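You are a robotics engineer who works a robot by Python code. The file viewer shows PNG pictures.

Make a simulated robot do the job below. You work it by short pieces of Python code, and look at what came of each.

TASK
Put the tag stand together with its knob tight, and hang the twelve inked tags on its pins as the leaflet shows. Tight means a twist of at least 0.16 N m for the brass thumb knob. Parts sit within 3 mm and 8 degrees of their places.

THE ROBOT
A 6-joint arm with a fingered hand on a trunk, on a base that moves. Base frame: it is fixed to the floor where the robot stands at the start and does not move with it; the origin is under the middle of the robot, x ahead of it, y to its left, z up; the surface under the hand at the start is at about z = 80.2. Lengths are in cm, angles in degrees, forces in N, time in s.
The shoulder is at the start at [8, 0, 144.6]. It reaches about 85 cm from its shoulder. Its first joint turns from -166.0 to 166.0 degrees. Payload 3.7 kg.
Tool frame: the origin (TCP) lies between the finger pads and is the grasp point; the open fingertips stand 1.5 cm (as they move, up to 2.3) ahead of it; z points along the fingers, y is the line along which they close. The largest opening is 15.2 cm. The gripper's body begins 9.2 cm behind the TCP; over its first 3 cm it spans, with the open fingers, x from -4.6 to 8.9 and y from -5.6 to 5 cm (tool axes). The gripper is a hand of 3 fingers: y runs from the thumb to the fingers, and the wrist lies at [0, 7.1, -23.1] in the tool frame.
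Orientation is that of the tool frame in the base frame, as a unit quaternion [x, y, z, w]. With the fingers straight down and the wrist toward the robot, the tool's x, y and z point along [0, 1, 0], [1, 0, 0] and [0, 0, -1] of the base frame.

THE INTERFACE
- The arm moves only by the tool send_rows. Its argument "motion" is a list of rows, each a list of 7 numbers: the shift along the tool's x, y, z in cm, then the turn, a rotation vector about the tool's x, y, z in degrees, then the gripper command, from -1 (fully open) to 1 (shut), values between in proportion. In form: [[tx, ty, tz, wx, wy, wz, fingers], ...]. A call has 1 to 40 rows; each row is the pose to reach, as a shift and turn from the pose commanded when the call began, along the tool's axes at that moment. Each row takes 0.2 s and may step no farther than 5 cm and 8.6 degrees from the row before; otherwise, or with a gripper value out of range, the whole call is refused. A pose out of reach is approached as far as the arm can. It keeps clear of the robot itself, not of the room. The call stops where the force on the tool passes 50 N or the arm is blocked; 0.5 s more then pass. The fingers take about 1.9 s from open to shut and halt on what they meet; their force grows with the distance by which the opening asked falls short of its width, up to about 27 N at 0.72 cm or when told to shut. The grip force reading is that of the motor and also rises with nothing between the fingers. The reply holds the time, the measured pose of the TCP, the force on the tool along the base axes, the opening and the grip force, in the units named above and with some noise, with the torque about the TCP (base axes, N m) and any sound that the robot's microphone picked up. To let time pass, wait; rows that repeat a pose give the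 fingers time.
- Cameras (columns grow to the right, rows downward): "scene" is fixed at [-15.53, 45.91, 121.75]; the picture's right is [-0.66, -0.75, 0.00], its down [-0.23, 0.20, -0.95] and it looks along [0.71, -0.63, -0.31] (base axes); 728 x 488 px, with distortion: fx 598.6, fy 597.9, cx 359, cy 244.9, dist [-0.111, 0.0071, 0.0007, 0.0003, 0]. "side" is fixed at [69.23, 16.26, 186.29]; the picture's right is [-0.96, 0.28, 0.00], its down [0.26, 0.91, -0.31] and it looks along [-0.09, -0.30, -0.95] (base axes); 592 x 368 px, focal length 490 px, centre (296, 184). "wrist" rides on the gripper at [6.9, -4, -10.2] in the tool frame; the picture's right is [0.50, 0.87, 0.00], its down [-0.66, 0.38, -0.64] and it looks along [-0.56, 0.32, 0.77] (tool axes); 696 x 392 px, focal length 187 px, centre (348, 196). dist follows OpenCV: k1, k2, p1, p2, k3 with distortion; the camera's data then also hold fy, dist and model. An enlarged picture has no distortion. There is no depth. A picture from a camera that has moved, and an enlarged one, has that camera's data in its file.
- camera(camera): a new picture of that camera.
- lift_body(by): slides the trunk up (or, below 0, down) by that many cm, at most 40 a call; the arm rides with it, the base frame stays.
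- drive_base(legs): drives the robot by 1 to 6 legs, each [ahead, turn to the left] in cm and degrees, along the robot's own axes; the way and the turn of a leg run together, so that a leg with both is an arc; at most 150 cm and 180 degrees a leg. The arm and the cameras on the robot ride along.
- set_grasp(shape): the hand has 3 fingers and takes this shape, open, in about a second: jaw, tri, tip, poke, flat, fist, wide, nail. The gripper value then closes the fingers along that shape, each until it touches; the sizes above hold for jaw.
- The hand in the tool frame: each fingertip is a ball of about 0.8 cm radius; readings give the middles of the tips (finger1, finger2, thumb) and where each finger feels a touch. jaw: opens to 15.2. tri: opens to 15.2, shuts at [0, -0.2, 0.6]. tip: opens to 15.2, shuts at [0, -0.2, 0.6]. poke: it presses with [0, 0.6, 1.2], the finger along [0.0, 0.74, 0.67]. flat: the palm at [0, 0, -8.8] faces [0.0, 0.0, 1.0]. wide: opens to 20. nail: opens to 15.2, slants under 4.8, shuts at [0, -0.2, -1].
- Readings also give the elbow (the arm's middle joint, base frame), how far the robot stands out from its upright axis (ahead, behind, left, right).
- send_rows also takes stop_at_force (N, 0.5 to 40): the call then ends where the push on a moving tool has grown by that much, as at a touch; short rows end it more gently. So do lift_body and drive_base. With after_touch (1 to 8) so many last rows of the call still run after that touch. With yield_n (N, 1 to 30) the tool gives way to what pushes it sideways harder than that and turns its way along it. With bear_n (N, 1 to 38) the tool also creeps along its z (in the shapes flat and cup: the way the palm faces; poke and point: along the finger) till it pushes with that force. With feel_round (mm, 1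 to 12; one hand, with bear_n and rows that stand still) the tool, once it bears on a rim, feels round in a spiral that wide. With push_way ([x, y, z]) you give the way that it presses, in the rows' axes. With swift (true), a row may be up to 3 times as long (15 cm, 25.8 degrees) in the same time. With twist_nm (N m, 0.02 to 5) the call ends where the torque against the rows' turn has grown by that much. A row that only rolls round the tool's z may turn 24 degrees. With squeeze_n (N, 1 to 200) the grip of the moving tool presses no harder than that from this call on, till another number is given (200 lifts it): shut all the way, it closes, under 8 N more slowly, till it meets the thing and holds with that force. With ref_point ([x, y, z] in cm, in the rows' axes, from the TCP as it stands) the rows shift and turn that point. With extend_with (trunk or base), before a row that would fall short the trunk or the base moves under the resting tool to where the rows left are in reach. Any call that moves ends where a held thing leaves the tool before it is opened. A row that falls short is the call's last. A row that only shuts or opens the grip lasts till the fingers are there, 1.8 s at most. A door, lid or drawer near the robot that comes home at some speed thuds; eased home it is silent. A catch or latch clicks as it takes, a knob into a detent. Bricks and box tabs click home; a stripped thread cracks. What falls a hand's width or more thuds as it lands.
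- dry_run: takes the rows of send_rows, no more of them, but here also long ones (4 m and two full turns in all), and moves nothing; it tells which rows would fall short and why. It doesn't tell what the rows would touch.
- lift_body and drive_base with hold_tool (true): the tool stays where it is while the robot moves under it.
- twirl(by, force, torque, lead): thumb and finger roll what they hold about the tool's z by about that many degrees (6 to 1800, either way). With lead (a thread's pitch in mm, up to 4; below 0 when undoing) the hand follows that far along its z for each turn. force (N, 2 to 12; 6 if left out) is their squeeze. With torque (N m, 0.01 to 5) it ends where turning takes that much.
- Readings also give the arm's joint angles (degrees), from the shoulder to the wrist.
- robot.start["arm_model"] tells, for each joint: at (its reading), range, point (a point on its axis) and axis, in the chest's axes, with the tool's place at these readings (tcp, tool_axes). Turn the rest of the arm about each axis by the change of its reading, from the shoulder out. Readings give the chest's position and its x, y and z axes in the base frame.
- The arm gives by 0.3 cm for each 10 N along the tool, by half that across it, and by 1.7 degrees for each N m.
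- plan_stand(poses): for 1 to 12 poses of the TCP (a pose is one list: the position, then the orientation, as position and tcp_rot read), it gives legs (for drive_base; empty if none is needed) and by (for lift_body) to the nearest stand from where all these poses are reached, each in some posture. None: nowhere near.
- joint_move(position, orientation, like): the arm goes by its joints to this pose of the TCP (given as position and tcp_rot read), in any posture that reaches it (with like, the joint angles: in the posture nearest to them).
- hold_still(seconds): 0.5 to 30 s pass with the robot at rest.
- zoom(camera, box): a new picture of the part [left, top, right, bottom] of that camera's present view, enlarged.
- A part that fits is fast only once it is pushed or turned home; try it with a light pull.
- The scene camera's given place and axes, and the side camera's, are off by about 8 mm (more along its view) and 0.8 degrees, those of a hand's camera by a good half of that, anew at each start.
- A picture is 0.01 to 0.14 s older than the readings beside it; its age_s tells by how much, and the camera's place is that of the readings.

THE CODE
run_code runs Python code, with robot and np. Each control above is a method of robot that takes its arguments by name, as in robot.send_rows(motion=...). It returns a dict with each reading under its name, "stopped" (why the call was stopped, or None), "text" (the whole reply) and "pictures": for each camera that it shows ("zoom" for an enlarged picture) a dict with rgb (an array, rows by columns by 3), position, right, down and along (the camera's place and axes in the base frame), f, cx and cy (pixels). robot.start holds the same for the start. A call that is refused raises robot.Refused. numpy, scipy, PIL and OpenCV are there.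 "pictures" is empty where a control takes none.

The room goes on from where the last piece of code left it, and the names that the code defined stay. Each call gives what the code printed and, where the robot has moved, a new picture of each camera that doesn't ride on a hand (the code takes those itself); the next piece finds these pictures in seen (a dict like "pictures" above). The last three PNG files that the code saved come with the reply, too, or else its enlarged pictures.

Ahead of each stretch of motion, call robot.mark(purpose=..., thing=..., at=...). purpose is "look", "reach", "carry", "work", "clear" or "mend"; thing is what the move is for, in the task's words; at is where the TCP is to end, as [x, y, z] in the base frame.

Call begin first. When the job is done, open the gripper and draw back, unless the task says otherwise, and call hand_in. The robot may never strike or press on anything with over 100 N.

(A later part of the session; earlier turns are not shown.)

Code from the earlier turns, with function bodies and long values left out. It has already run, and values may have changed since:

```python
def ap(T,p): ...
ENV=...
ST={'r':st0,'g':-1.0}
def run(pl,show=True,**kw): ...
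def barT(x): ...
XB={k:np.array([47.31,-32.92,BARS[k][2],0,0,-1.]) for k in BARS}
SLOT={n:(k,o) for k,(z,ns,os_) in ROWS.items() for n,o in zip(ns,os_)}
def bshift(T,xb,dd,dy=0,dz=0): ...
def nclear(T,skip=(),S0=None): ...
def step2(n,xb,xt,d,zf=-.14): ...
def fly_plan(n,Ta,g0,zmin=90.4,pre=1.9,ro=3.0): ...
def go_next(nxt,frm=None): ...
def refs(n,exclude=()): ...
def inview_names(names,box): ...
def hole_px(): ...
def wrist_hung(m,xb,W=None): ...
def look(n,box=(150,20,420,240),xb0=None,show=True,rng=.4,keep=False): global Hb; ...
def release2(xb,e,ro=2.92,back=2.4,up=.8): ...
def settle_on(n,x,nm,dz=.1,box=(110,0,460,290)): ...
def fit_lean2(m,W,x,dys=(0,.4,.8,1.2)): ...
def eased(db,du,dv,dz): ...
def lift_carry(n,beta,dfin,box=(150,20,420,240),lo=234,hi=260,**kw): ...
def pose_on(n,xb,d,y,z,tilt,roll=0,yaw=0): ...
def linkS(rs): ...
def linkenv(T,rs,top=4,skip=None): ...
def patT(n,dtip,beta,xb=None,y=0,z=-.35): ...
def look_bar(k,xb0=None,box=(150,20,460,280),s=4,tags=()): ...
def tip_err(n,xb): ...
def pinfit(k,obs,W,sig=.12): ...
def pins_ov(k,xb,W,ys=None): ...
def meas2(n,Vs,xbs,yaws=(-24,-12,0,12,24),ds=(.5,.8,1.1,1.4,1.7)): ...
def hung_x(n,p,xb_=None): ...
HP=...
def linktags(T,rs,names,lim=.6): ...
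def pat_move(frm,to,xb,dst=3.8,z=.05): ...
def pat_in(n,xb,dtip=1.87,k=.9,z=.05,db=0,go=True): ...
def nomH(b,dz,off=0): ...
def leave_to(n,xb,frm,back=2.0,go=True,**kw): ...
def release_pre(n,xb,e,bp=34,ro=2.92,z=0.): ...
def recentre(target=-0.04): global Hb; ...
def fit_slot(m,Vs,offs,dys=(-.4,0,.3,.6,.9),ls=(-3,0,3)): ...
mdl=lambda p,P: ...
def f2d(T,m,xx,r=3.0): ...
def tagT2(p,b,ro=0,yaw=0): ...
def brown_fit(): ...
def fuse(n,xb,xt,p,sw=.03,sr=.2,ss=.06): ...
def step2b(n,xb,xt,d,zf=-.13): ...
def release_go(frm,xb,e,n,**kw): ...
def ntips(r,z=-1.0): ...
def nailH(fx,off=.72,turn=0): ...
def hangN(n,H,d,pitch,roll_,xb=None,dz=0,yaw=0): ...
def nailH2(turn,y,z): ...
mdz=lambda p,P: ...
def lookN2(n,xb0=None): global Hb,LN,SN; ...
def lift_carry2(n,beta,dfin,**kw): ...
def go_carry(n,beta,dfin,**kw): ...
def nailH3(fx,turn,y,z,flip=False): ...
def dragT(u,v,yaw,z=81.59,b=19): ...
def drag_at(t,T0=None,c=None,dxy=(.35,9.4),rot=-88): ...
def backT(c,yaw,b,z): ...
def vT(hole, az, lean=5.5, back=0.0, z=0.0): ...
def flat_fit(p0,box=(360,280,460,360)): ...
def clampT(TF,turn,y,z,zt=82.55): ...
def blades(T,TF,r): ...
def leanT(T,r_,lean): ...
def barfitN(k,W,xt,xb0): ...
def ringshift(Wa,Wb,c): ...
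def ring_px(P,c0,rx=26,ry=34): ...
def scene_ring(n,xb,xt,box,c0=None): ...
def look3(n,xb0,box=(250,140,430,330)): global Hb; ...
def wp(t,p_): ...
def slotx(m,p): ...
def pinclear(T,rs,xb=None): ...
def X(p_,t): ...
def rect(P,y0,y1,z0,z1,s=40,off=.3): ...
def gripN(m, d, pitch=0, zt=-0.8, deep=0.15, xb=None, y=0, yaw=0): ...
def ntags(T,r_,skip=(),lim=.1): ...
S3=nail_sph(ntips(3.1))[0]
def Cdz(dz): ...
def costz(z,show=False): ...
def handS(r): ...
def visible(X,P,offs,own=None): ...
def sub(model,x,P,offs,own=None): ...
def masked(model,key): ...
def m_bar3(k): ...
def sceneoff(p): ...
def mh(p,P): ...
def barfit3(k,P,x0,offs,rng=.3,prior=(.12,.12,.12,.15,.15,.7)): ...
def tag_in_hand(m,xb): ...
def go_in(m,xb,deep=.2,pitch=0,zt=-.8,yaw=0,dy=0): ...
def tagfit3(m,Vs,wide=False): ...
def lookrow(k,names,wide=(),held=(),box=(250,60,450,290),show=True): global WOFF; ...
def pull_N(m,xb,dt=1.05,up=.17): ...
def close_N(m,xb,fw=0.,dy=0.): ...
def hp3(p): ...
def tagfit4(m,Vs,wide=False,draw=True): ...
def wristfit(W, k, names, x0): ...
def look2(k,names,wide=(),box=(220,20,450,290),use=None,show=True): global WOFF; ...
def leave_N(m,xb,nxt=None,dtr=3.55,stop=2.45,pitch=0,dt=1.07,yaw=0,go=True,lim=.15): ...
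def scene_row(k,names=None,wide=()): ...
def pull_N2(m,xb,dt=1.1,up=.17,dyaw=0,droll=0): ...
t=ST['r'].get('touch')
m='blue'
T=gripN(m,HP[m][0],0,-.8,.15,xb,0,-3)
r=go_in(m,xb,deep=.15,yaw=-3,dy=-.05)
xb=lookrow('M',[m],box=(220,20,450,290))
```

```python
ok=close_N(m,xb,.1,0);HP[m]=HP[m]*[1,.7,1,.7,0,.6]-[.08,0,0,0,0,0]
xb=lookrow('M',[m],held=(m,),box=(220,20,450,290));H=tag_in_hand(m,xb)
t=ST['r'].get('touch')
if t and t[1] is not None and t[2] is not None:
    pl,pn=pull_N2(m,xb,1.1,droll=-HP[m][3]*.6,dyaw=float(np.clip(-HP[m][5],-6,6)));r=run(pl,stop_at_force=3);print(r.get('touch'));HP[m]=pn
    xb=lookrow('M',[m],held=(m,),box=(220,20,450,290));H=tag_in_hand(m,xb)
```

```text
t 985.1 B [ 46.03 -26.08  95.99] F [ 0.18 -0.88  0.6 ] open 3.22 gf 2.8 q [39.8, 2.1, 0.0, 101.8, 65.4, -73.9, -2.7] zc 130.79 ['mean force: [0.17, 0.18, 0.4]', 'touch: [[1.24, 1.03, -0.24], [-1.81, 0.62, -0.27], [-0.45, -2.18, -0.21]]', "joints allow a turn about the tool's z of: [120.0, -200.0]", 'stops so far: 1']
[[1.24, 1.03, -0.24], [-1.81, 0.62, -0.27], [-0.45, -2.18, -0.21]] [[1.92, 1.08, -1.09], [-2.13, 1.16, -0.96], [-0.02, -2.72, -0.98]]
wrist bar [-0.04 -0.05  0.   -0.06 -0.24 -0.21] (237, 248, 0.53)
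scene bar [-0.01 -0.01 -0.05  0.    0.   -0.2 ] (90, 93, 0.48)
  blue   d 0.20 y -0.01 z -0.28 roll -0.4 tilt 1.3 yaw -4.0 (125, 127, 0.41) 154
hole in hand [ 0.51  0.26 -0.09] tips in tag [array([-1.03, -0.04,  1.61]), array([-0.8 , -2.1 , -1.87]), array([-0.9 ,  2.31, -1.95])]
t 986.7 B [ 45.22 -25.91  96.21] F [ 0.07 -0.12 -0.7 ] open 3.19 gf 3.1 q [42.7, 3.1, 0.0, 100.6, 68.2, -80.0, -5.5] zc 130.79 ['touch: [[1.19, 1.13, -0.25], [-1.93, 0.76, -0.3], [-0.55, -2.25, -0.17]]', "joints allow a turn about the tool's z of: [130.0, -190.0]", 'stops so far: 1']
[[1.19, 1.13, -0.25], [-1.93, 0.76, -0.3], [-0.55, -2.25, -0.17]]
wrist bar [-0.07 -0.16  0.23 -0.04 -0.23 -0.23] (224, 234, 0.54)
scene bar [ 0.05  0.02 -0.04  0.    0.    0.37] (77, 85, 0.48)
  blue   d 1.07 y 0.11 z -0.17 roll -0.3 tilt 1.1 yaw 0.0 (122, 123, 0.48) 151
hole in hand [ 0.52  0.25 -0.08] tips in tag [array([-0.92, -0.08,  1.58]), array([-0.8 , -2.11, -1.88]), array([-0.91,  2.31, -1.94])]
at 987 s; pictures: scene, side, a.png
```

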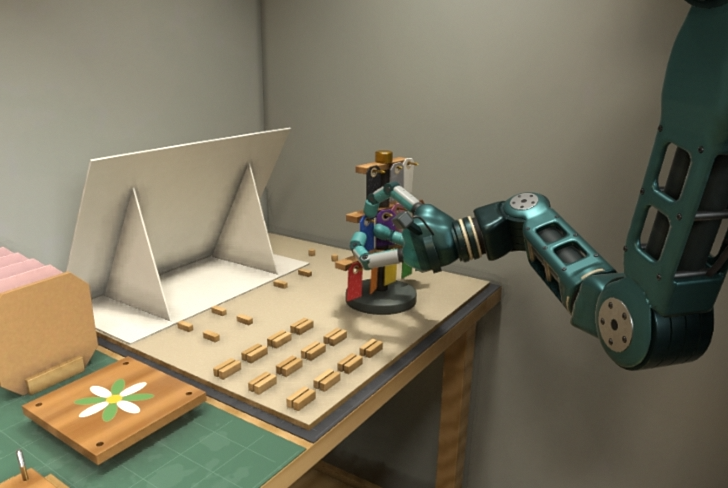

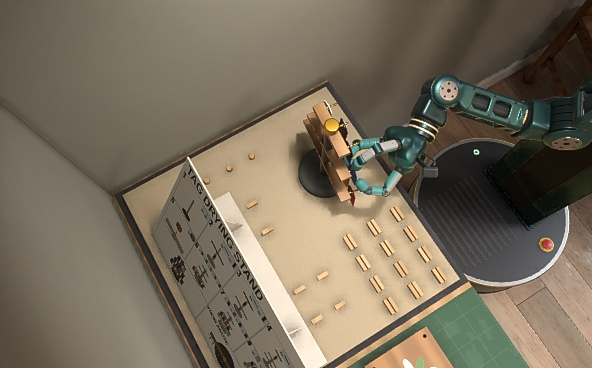

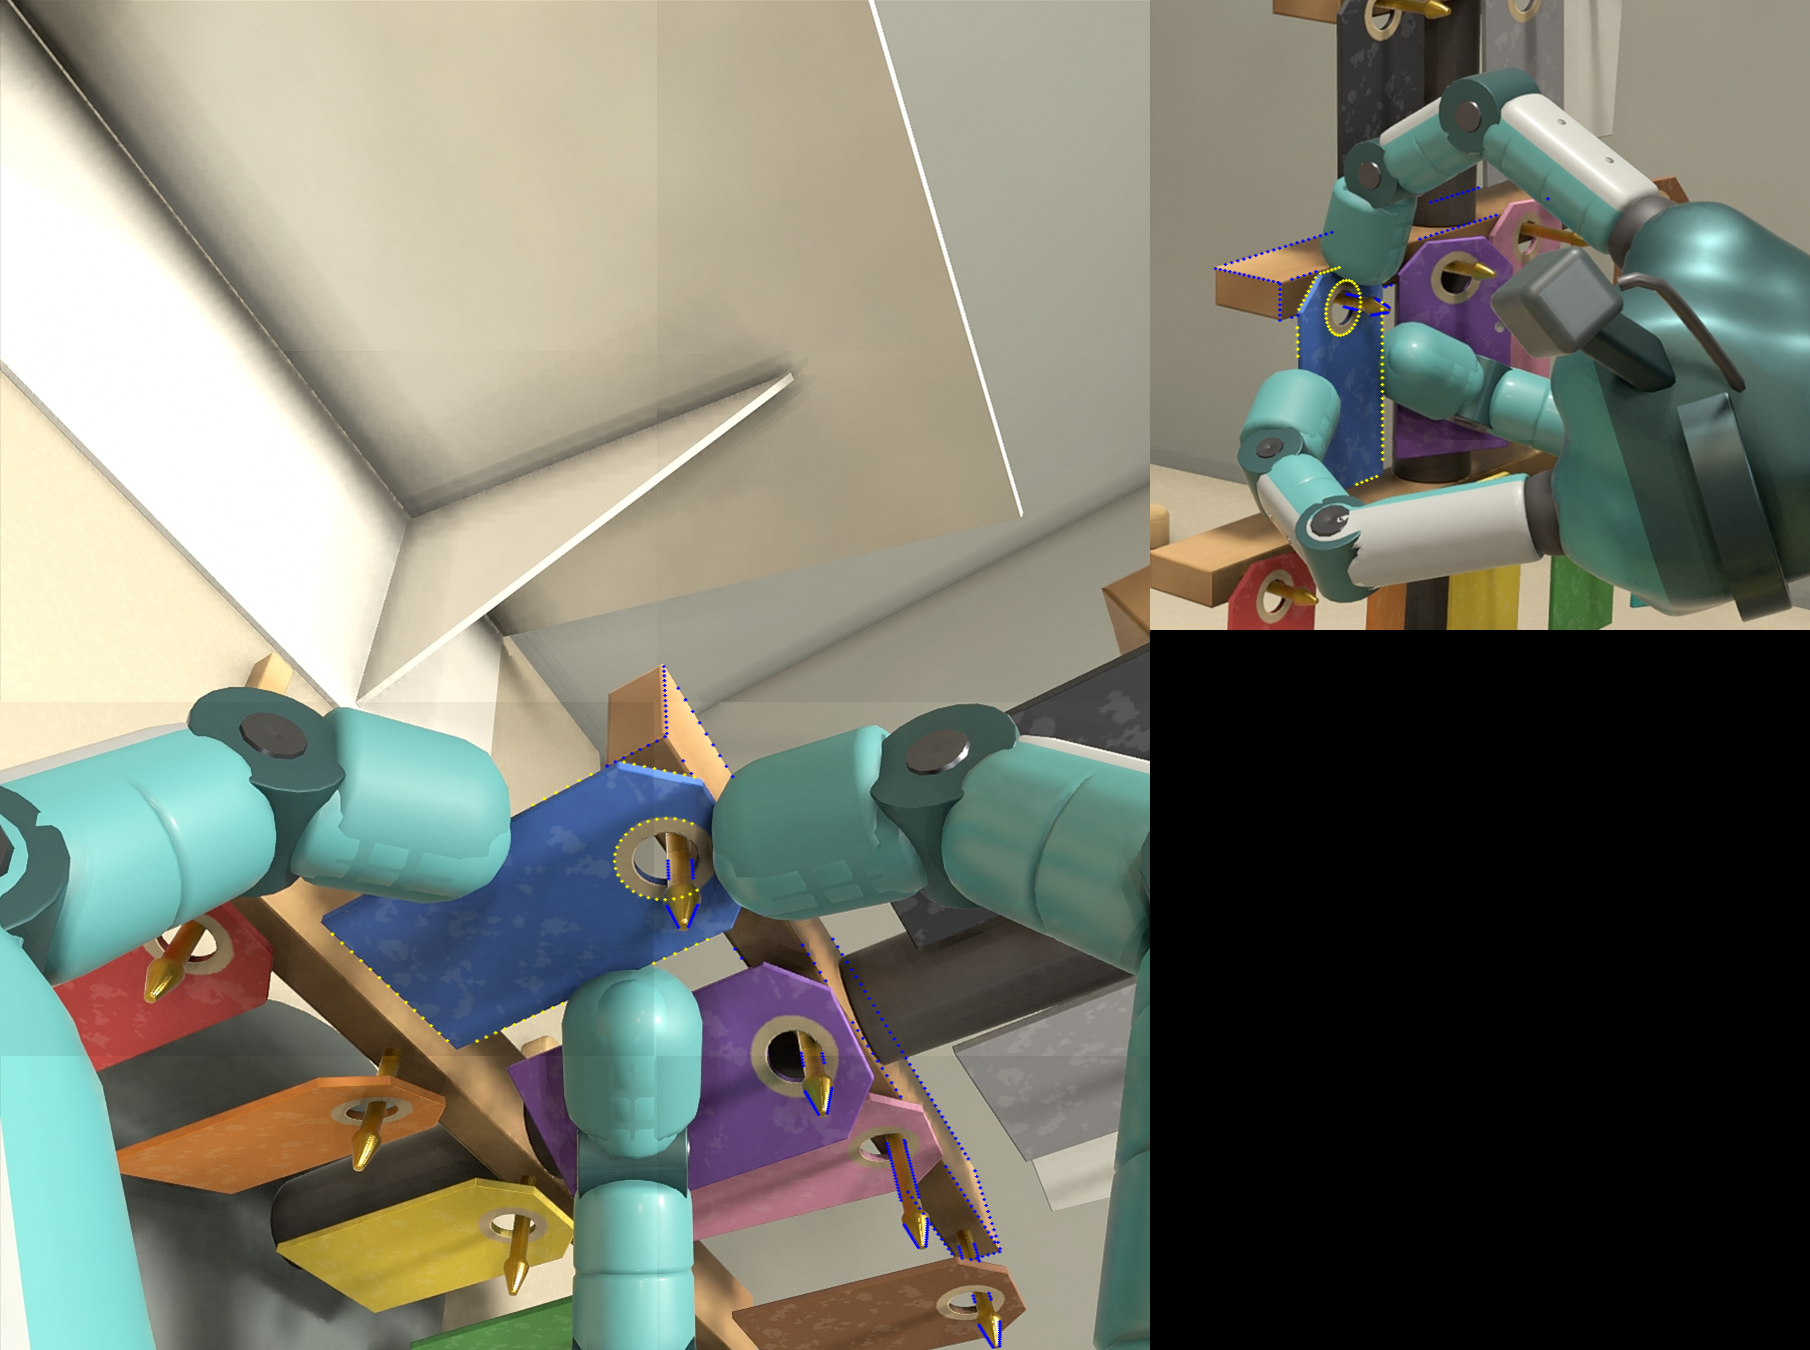

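```python
r=leave_N('blue',xb,'pink',dt=1.1,dtr=3.65,stop=2.9)
xb=look2('M',['blue','purple','pink','brown'],wide=('purple',),box=(200,0,450,280))
```

```text
[(1.88, 'pM2'), (1.87, 'pM2'), (2.06, 'pM3'), (2.01, 'pM1'), (2.07, 'pM2'), (1.99, 'pM1'), (1.6, 'pM1'), (1.6, 'pM1')] [1.7, 1.69, 1.53, 1.95, 1.68, 1.57, 1.03, 1.03]
rows 8 unreach [] clear [(9.6, 'column', 'arm', 0), (10.86, 'wall', 'wrist', 6), (18.3, 'table', 'wrist', 0)]
  qmin [ 45.   0.  91.  69. -91. -12.] qmax [ 56.  10. 104.  71. -83.  -6.] maxstep [3. 2. 3. 1. 2. 1.]
t 988.9 B [ 43.85 -25.94  96.11] F [-0.19  0.05  0.5 ] open 4.79 gf 0.0 q [44.4, 1.6, 0.0, 102.3, 68.6, -81.7, -5.9] zc 130.79 ["joints allow a turn about the tool's z of: [130.0, -190.0]", 'stops so far: 1']
t 990.8 B [ 42.04 -34.56  95.99] F [-0.97 -0.15  0.5 ] open 4.79 gf 0.1 q [55.9, 10.3, 0.0, 91.5, 70.9, -90.7, -11.5] zc 130.79 ["joints allow a turn about the tool's z of: [150.0, -140.0]", 'stops so far: 1']
scene [ 0.   -0.   -0.04  0.    0.    0.12] (215, 225, 0.49)
  blue   d 0.91 roll 0.6 yaw -2.4 (99, 101, 0.6) 124
  purple d 1.23 roll 0.2 yaw -32.8 (94, 97, 0.52) 124
  pink   d 0.16 roll 5.4 yaw 0.2 (65, 65, 0.34) 79
  brown  d 1.42 roll 3.0 yaw -1.5 (64, 64, 0.34) 68
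wrist [ 0.01 -0.11  0.13  0.11 -0.03  0.1 ] (478, 502, 0.53)
at 991 s; pictures: scene, side, a.png
```

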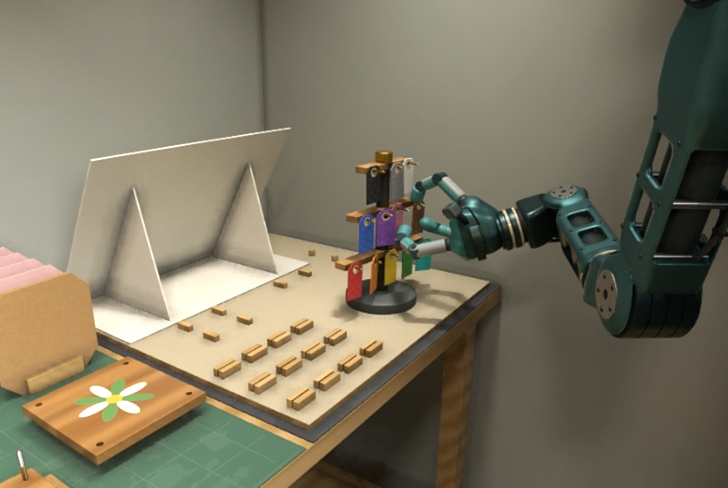

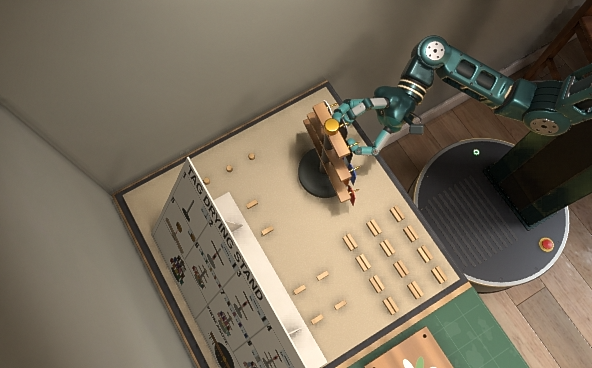

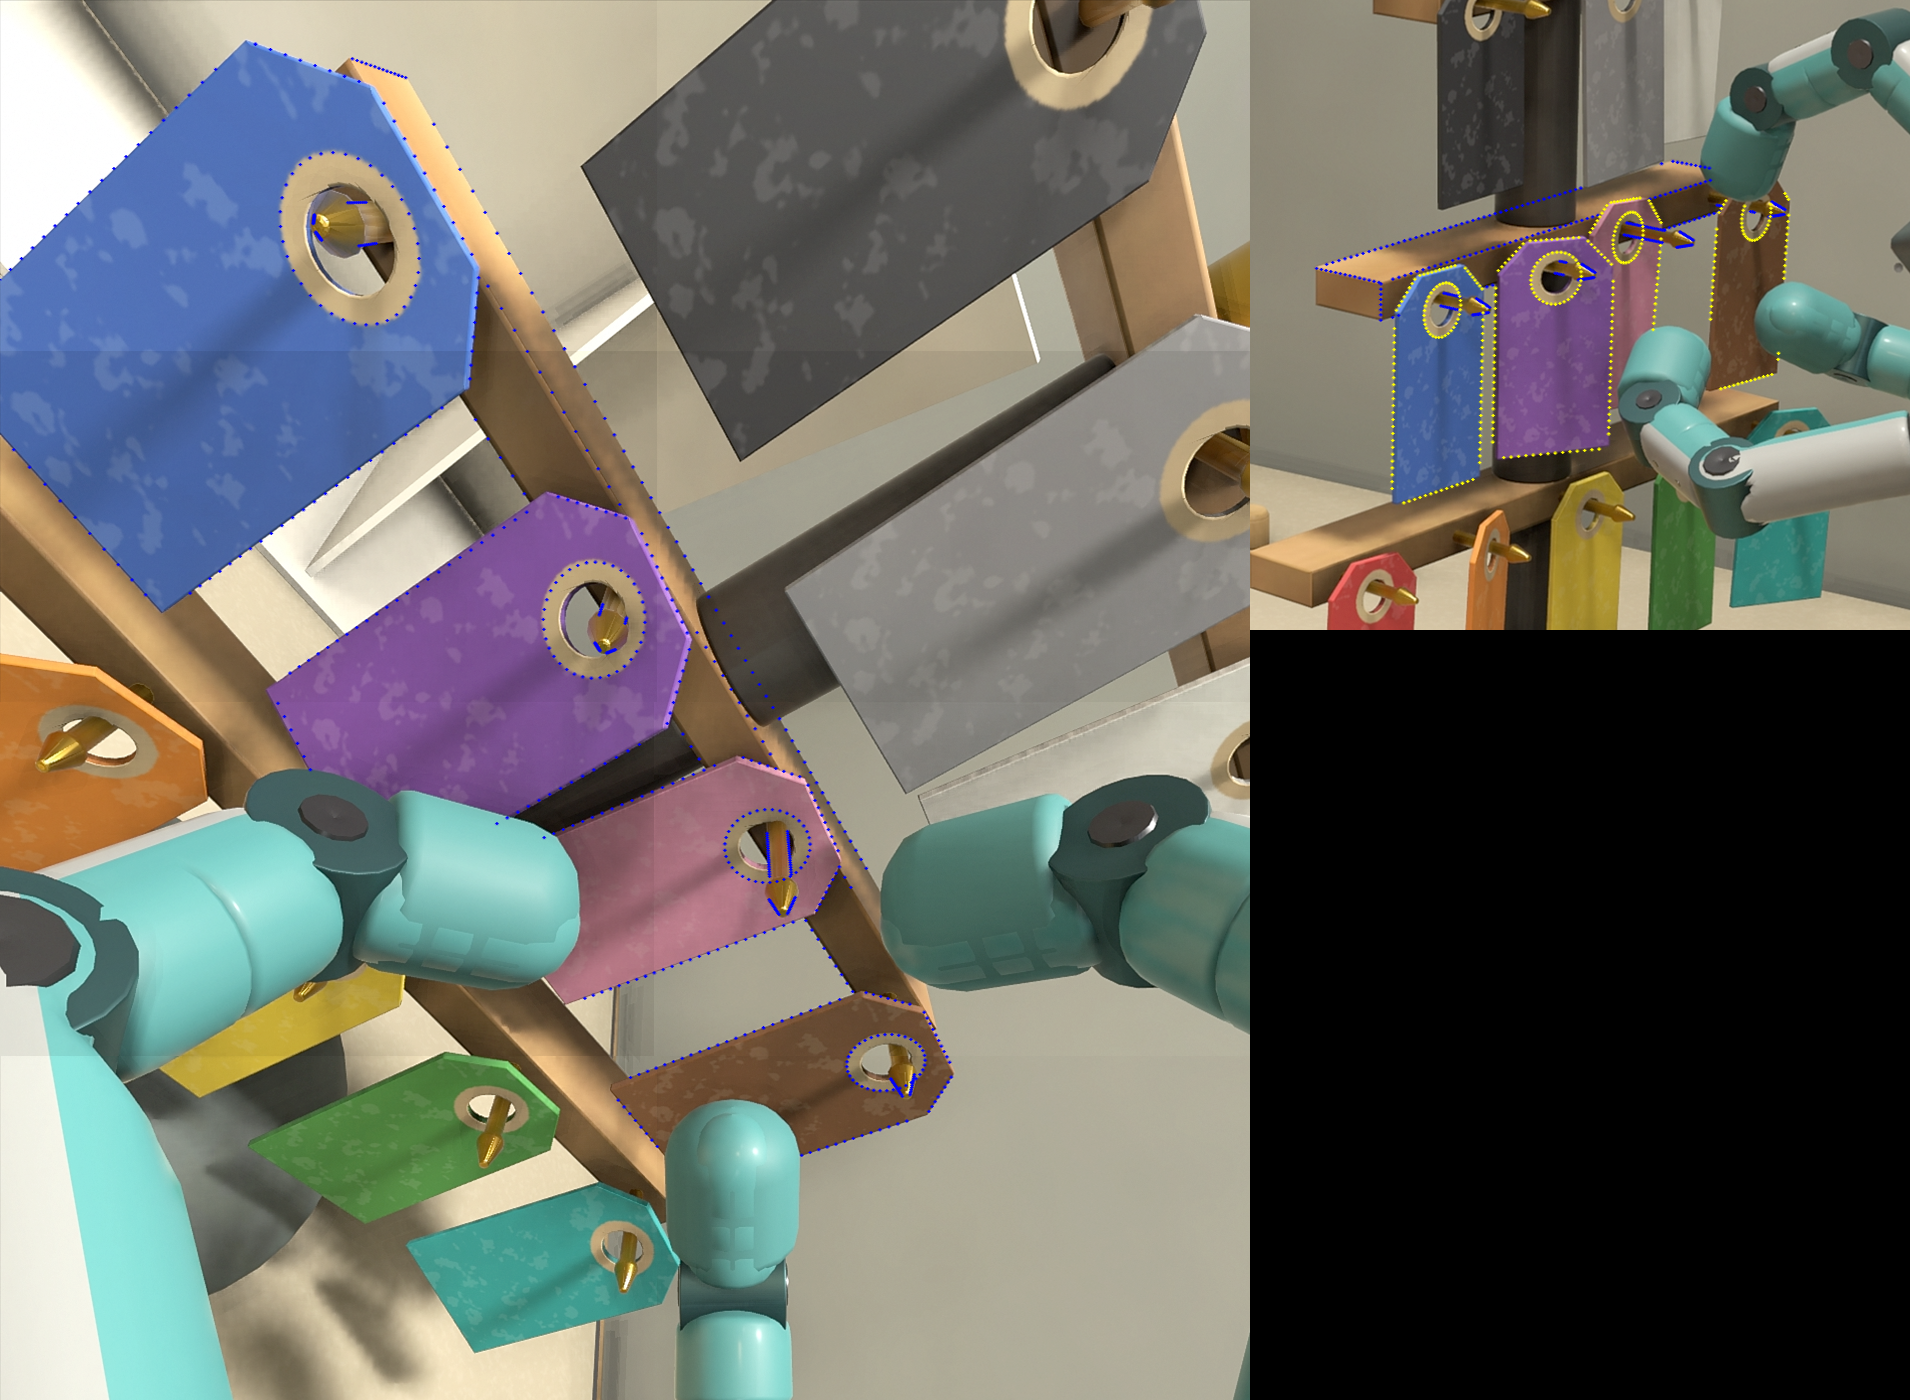

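```python
m='pink'
for dp in(0,.05,.1,.15):
    T=gripN(m,HP[m][0],0,-.8,dp,xb,0,0);H=np.linalg.inv(T)@barT(hung_x(m,HP[m],xb));Tm=bshift(T,XB['M'],0)
    D=barT(XB['M'])@np.linalg.inv(barT(xb))
    print(dp,ntags(D@T,3.1,lim=.3),nclear(D@T,tuple(SLOT),S3)[:2],nclear(D@T,tuple(SLOT))[:2],[ap(np.linalg.inv(H),t).round(2) for t in np.array([[2.71,1.5,-1],[-2.7,1.6,-.93],[0,-3.15,-1.0]])])
print({k:ENV[k] for k in ENV if k.startswith('sp')})
```

```text
0 {'purple': ('th8', -0.73), 'brown': ('f28', -1.77), 'grey': ('f17', -0.33), 'white': ('f19', -0.36)} [(0.23, 'spP', 'th9'), (0.84, 'pM1', 'f19')] [(0.12, 'spP', 'th9'), (0.69, 'pM1', 'f19')] [array([-0.97,  0.46,  2.26]), array([-0.91, -2.75, -2.09]), array([-0.96,  2.68, -2.64])]
0.05 {'purple': ('th7', -0.71), 'brown': ('f28', -1.77), 'grey': ('f17', -0.33), 'white': ('f19', -0.39)} [(0.18, 'spP', 'th9'), (0.84, 'pM1', 'f19')] [(0.07, 'spP', 'th9'), (0.69, 'pM1', 'f19')] [array([-0.92,  0.46,  2.26]), array([-0.86, -2.75, -2.09]), array([-0.91,  2.68, -2.64])]
0.1 {'purple': ('th7', -0.76), 'brown': ('f27', -0.94), 'grey': ('f17', -0.32), 'white': ('f19', -0.42)} [(0.14, 'spP', 'th9'), (0.84, 'pM1', 'f19')] [(0.03, 'spP', 'th9'), (0.69, 'pM1', 'f19')] [array([-0.87,  0.46,  2.26]), array([-0.81, -2.75, -2.09]), array([-0.86,  2.68, -2.64])]
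0.15 {'purple': ('th7', -0.8), 'brown': ('f27', -2.35), 'grey': ('f17', -0.31), 'white': ('f19', -0.44)} [(0.09, 'spP', 'th9'), (0.84, 'pM1', 'f19')] [(-0.02, 'spP', 'th9'), (0.69, 'pM1', 'f19')] [array([-0.82,  0.46,  2.26]), array([-0.76, -2.75, -2.09]), array([-0.81,  2.68, -2.64])]
{'sp2': ('c', [64.6, -44.6], 0.7, 80.75, 82.15), 'sp3': ('c', [70.4, -44.6], 0.7, 80.75, 82.15), 'spP': ('c', array([ 46.5, -32.7]), 1.1, 82.8, 103.45)}
at 991 s; pictures: none, as the robot has not moved
```

```python
r=go_in(m,xb,deep=.1,dy=-.05);print(r.get('stopped'),r.get('touch'),r['fingertips'])
HP['purple']=hp3([1.1,0,30]);HP['brown']=hp3([1.2,0,-30])
xb=lookrow('M',[m],box=(220,20,450,290));H=tag_in_hand(m,xb)
```

```text
t 993.8 B [ 45.21 -34.92  95.74] F [-1.1  -0.63  0.1 ] open 4.55 gf 0.0 q [52.1, 14.0, 0.0, 85.8, 70.2, -86.6, -12.1] zc 130.79 ['touch: [-, -, [0.01, -3.0, -0.12]]', "joints allow a turn about the tool's z of: [140.0, -140.0]", 'stops so far: 1']
None [None, None, [0.01, -3.0, -0.12]] [[2.68, 1.53, -0.99], [-2.83, 1.57, -0.93], [0.0, -3.12, -0.98]]
wrist bar [-0.06 -0.1   0.1   0.03 -0.17  0.19] (217, 230, 0.61)
scene bar [-0.   -0.   -0.05  0.    0.   -0.  ] (199, 218, 0.55)
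  pink   d 0.18 y -0.14 z -0.28 roll 5.2 tilt -0.2 yaw 0.7 (155, 163, 0.38) 209
hole in hand [ 0.71  0.47 -0.23] tips in tag [array([-0.74,  0.27,  2.23]), array([-0.77, -2.93, -2.26]), array([-0.75,  2.54, -2.64])]
at 994 s; pictures: scene, side, a.png
```

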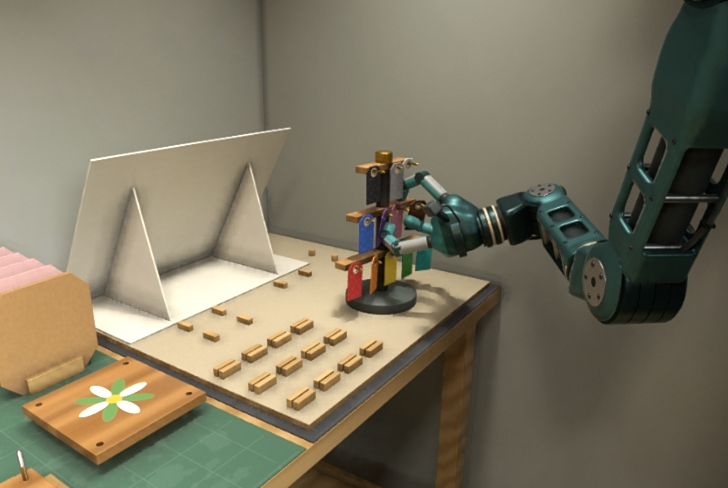

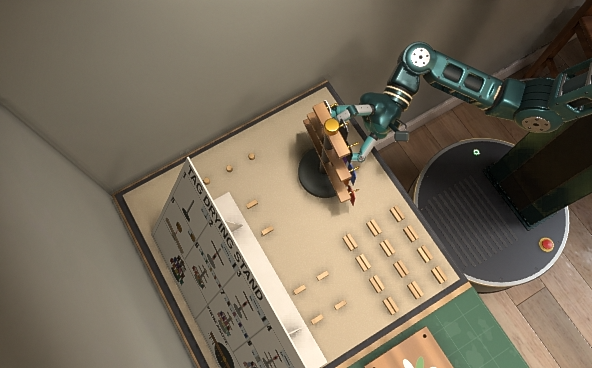

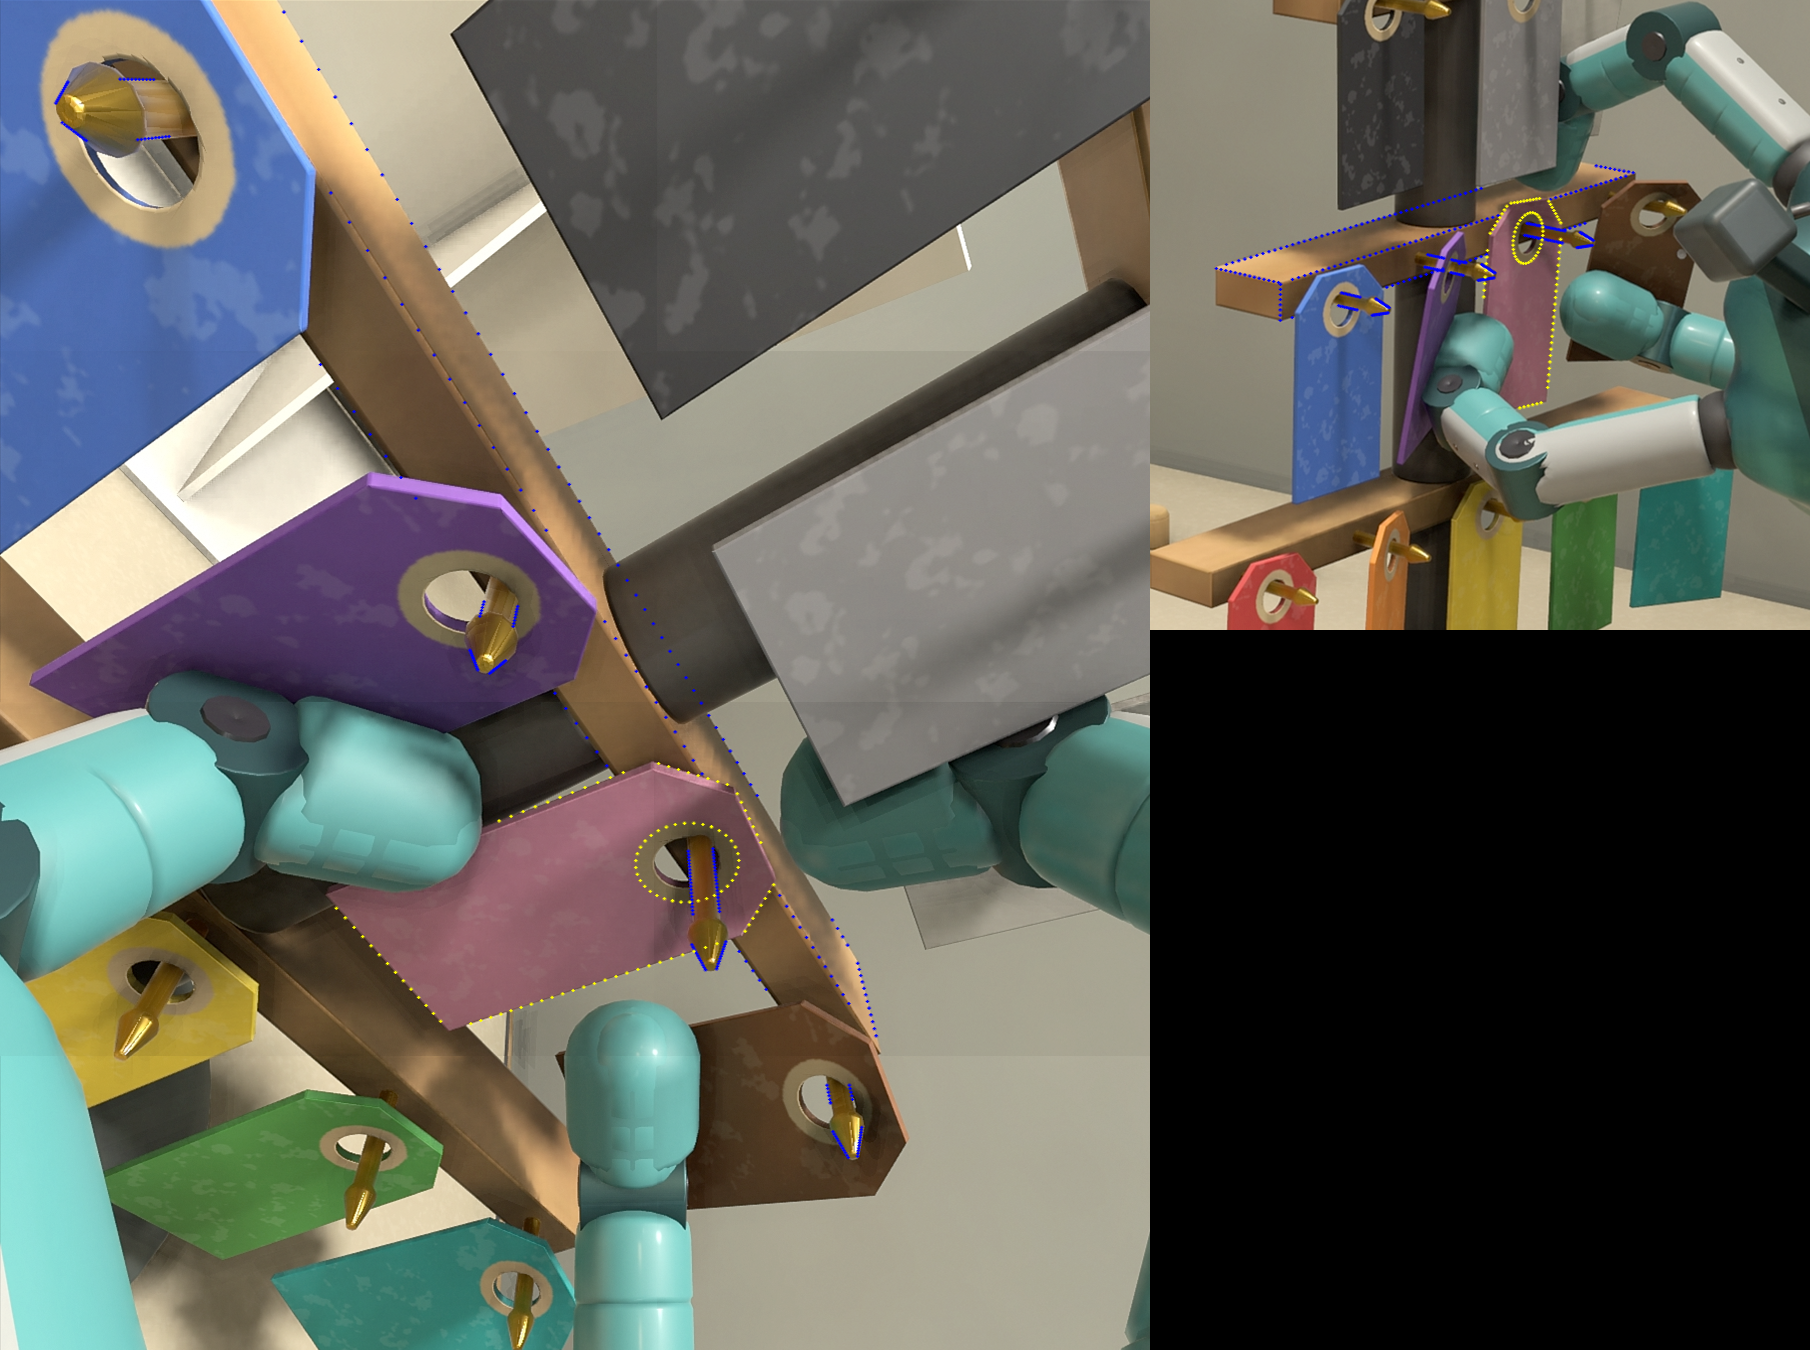

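```python
ok=close_N(m,xb,-.1,.12);HP[m]=HP[m]*[1,.7,1,.7,0,.6]-[.04,0,0,0,0,0]
xb=lookrow('M',[m],held=(m,),box=(220,20,450,290));H=tag_in_hand(m,xb)
```

```text
t 995.2 B [ 45.17 -34.99  95.91] F [ 0.41 -0.01 -0.7 ] open 3.55 gf 3.6 q [52.1, 13.8, 0.0, 86.1, 70.2, -86.5, -12.0] zc 130.79 ['mean force: [-0.25, 0.14, 0.32]', 'touch: [[1.35, 1.41, -0.19], [-2.01, 0.78, -0.39], [-0.59, -1.99, -0.35]]', "joints allow a turn about the tool's z of: [140.0, -140.0]", 'stops so far: 1']
[[1.35, 1.41, -0.19], [-2.01, 0.78, -0.39], [-0.59, -1.99, -0.35]] [[2.08, 1.17, -1.11], [-2.2, 1.31, -1.02], [0.05, -2.64, -1.04]]
wrist bar [ 0.01  0.01  0.07 -0.08 -0.26  0.18] (198, 213, 0.63)
scene bar [-0.01 -0.01 -0.04  0.    0.    0.  ] (198, 222, 0.49)
  pink   d 0.19 y -0.05 z -0.25 roll -2.3 tilt 0.1 yaw -0.5 (86, 88, 0.39) 138
hole in hand [ 0.74  0.47 -0.18] tips in tag [array([-0.92, -0.01,  1.52]), array([-0.83, -2.12, -2.21]), array([-0.89,  2.43, -2.05])]
at 995 s; pictures: scene, side, a.png
```

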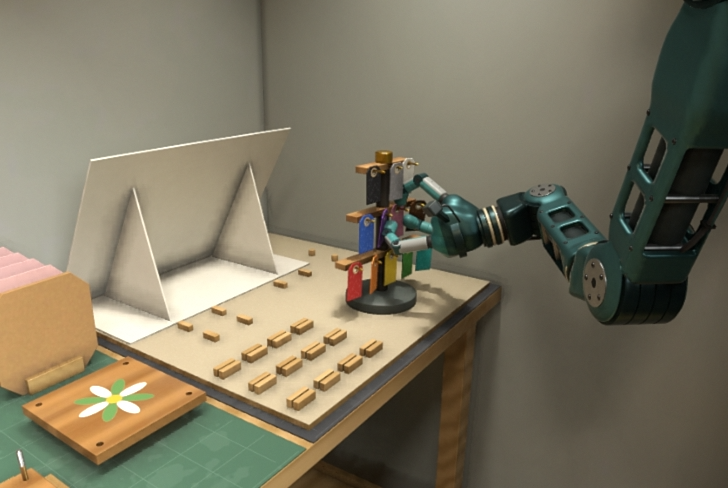

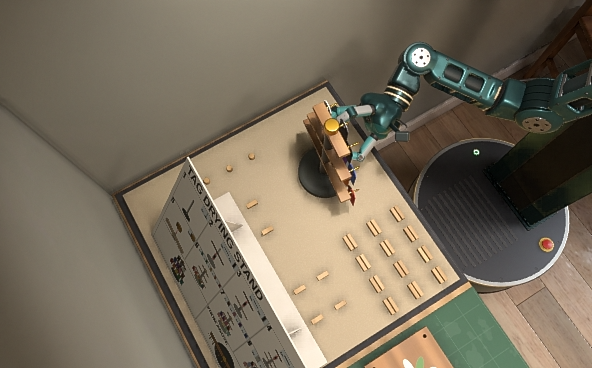

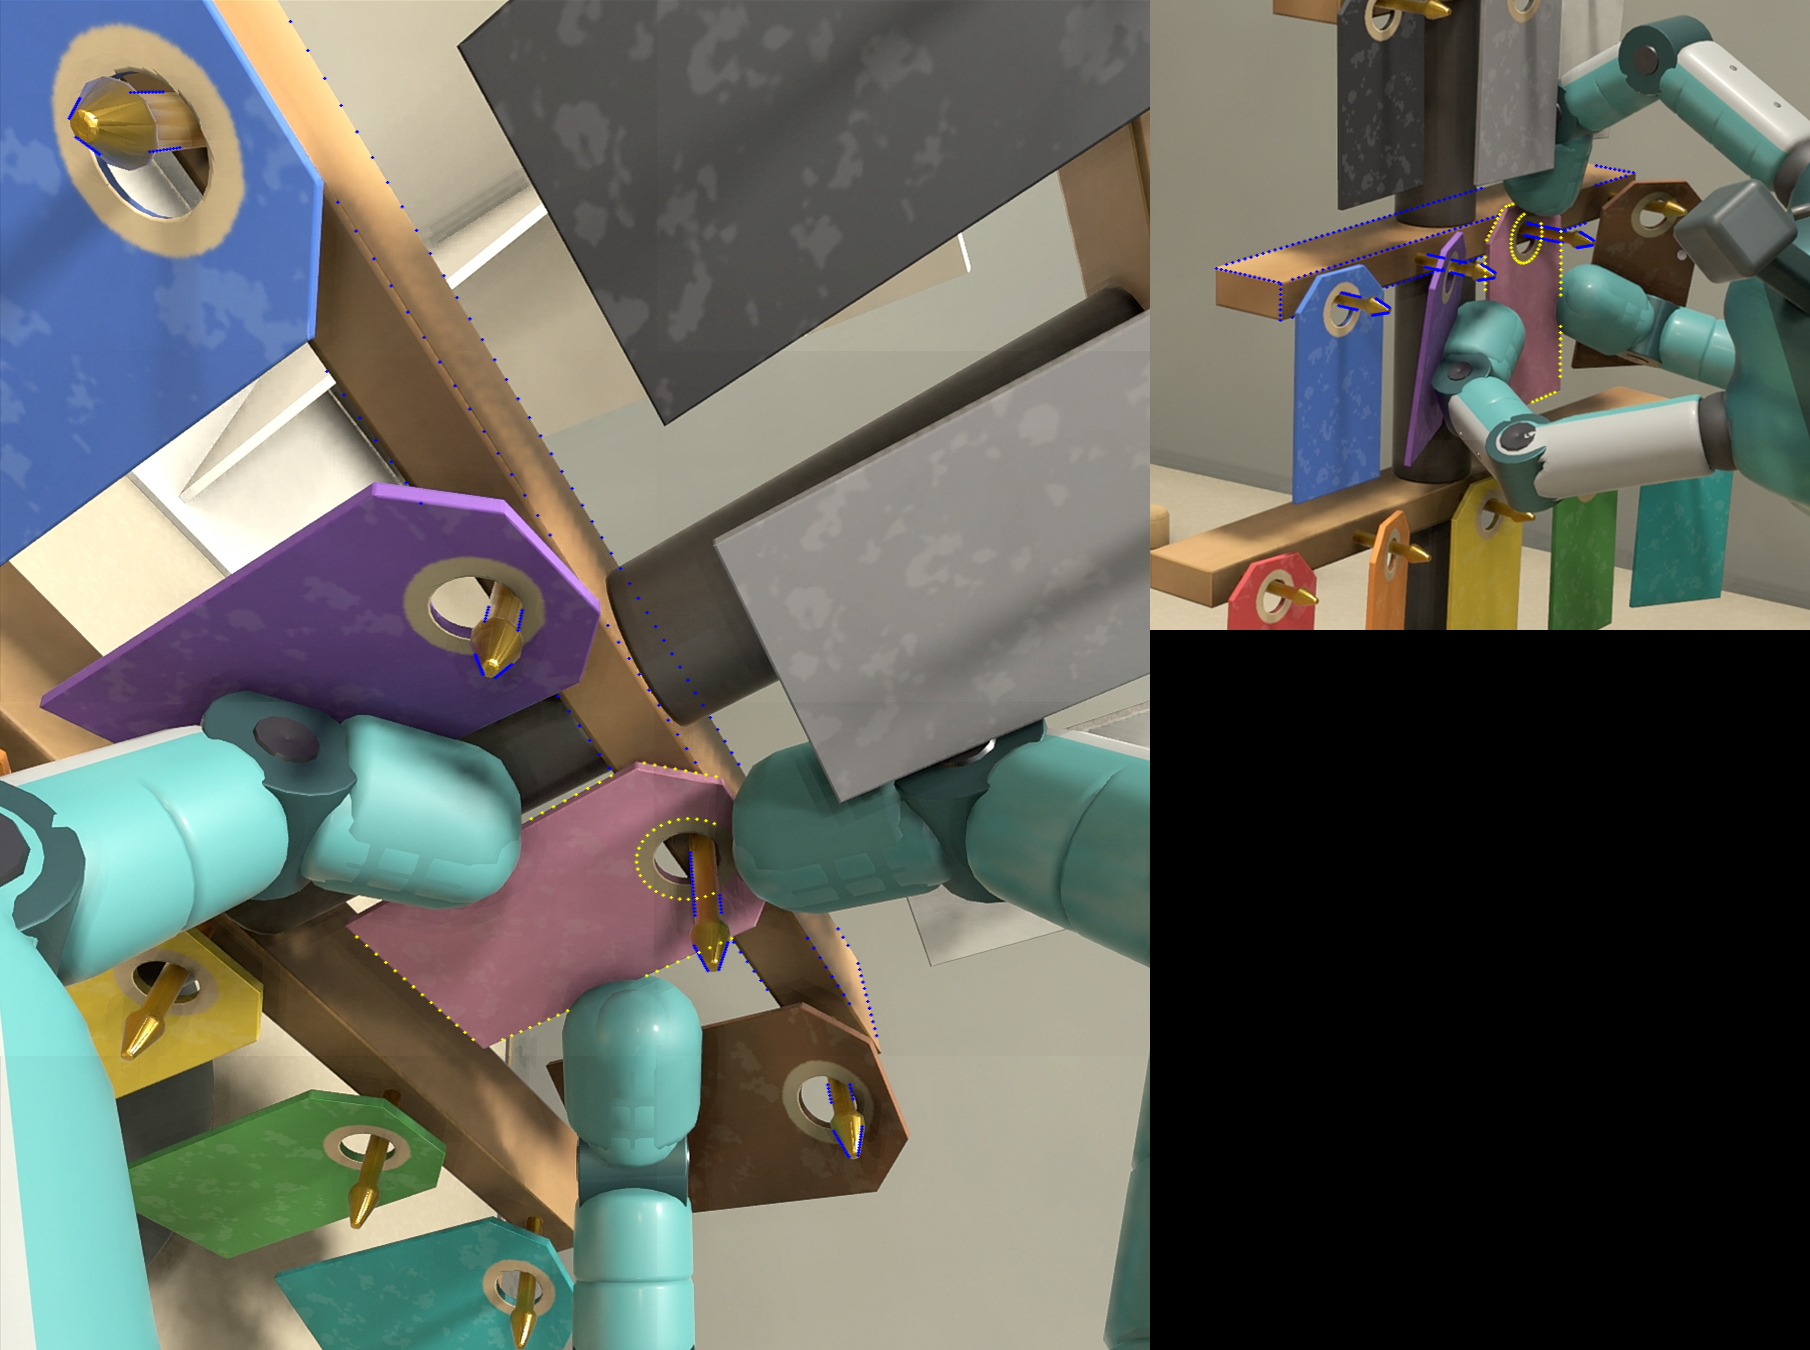

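```python
pl,pn=pull_N2(m,xb,1.17,up=.12);r=run(pl,stop_at_force=3);print(r.get('touch'));HP[m]=pn
xb=lookrow('M',[m],held=(m,),box=(220,20,450,290));H=tag_in_hand(m,xb)
```

```text
t 996.9 B [ 44.11 -34.47  95.97] F [ 0.45 -0.64  0.8 ] open 3.48 gf 3.0 q [53.0, 12.5, 0.0, 88.2, 70.3, -87.6, -11.5] zc 130.79 ['touch: [[1.44, 1.4, -0.29], [-2.0, 0.78, -0.27], [-0.52, -2.01, -0.25]]', "joints allow a turn about the tool's z of: [150.0, -140.0]", 'stops so far: 1']
[[1.44, 1.4, -0.29], [-2.0, 0.78, -0.27], [-0.52, -2.01, -0.25]]
wrist bar [-0.1  -0.05 -0.02 -0.04 -0.27  0.13] (171, 191, 0.54)
scene bar [ 0.   -0.   -0.04  0.    0.    0.1 ] (186, 204, 0.54)
  pink   d 1.09 y 0.07 z -0.14 roll -2.7 tilt 0.0 yaw -0.6 (121, 125, 0.39) 145
hole in hand [ 0.71  0.48 -0.13] tips in tag [array([-0.97,  0.  ,  1.54]), array([-0.88, -2.08, -2.2 ]), array([-0.93,  2.26, -1.98])]
at 997 s; pictures: scene, side, a.png
```

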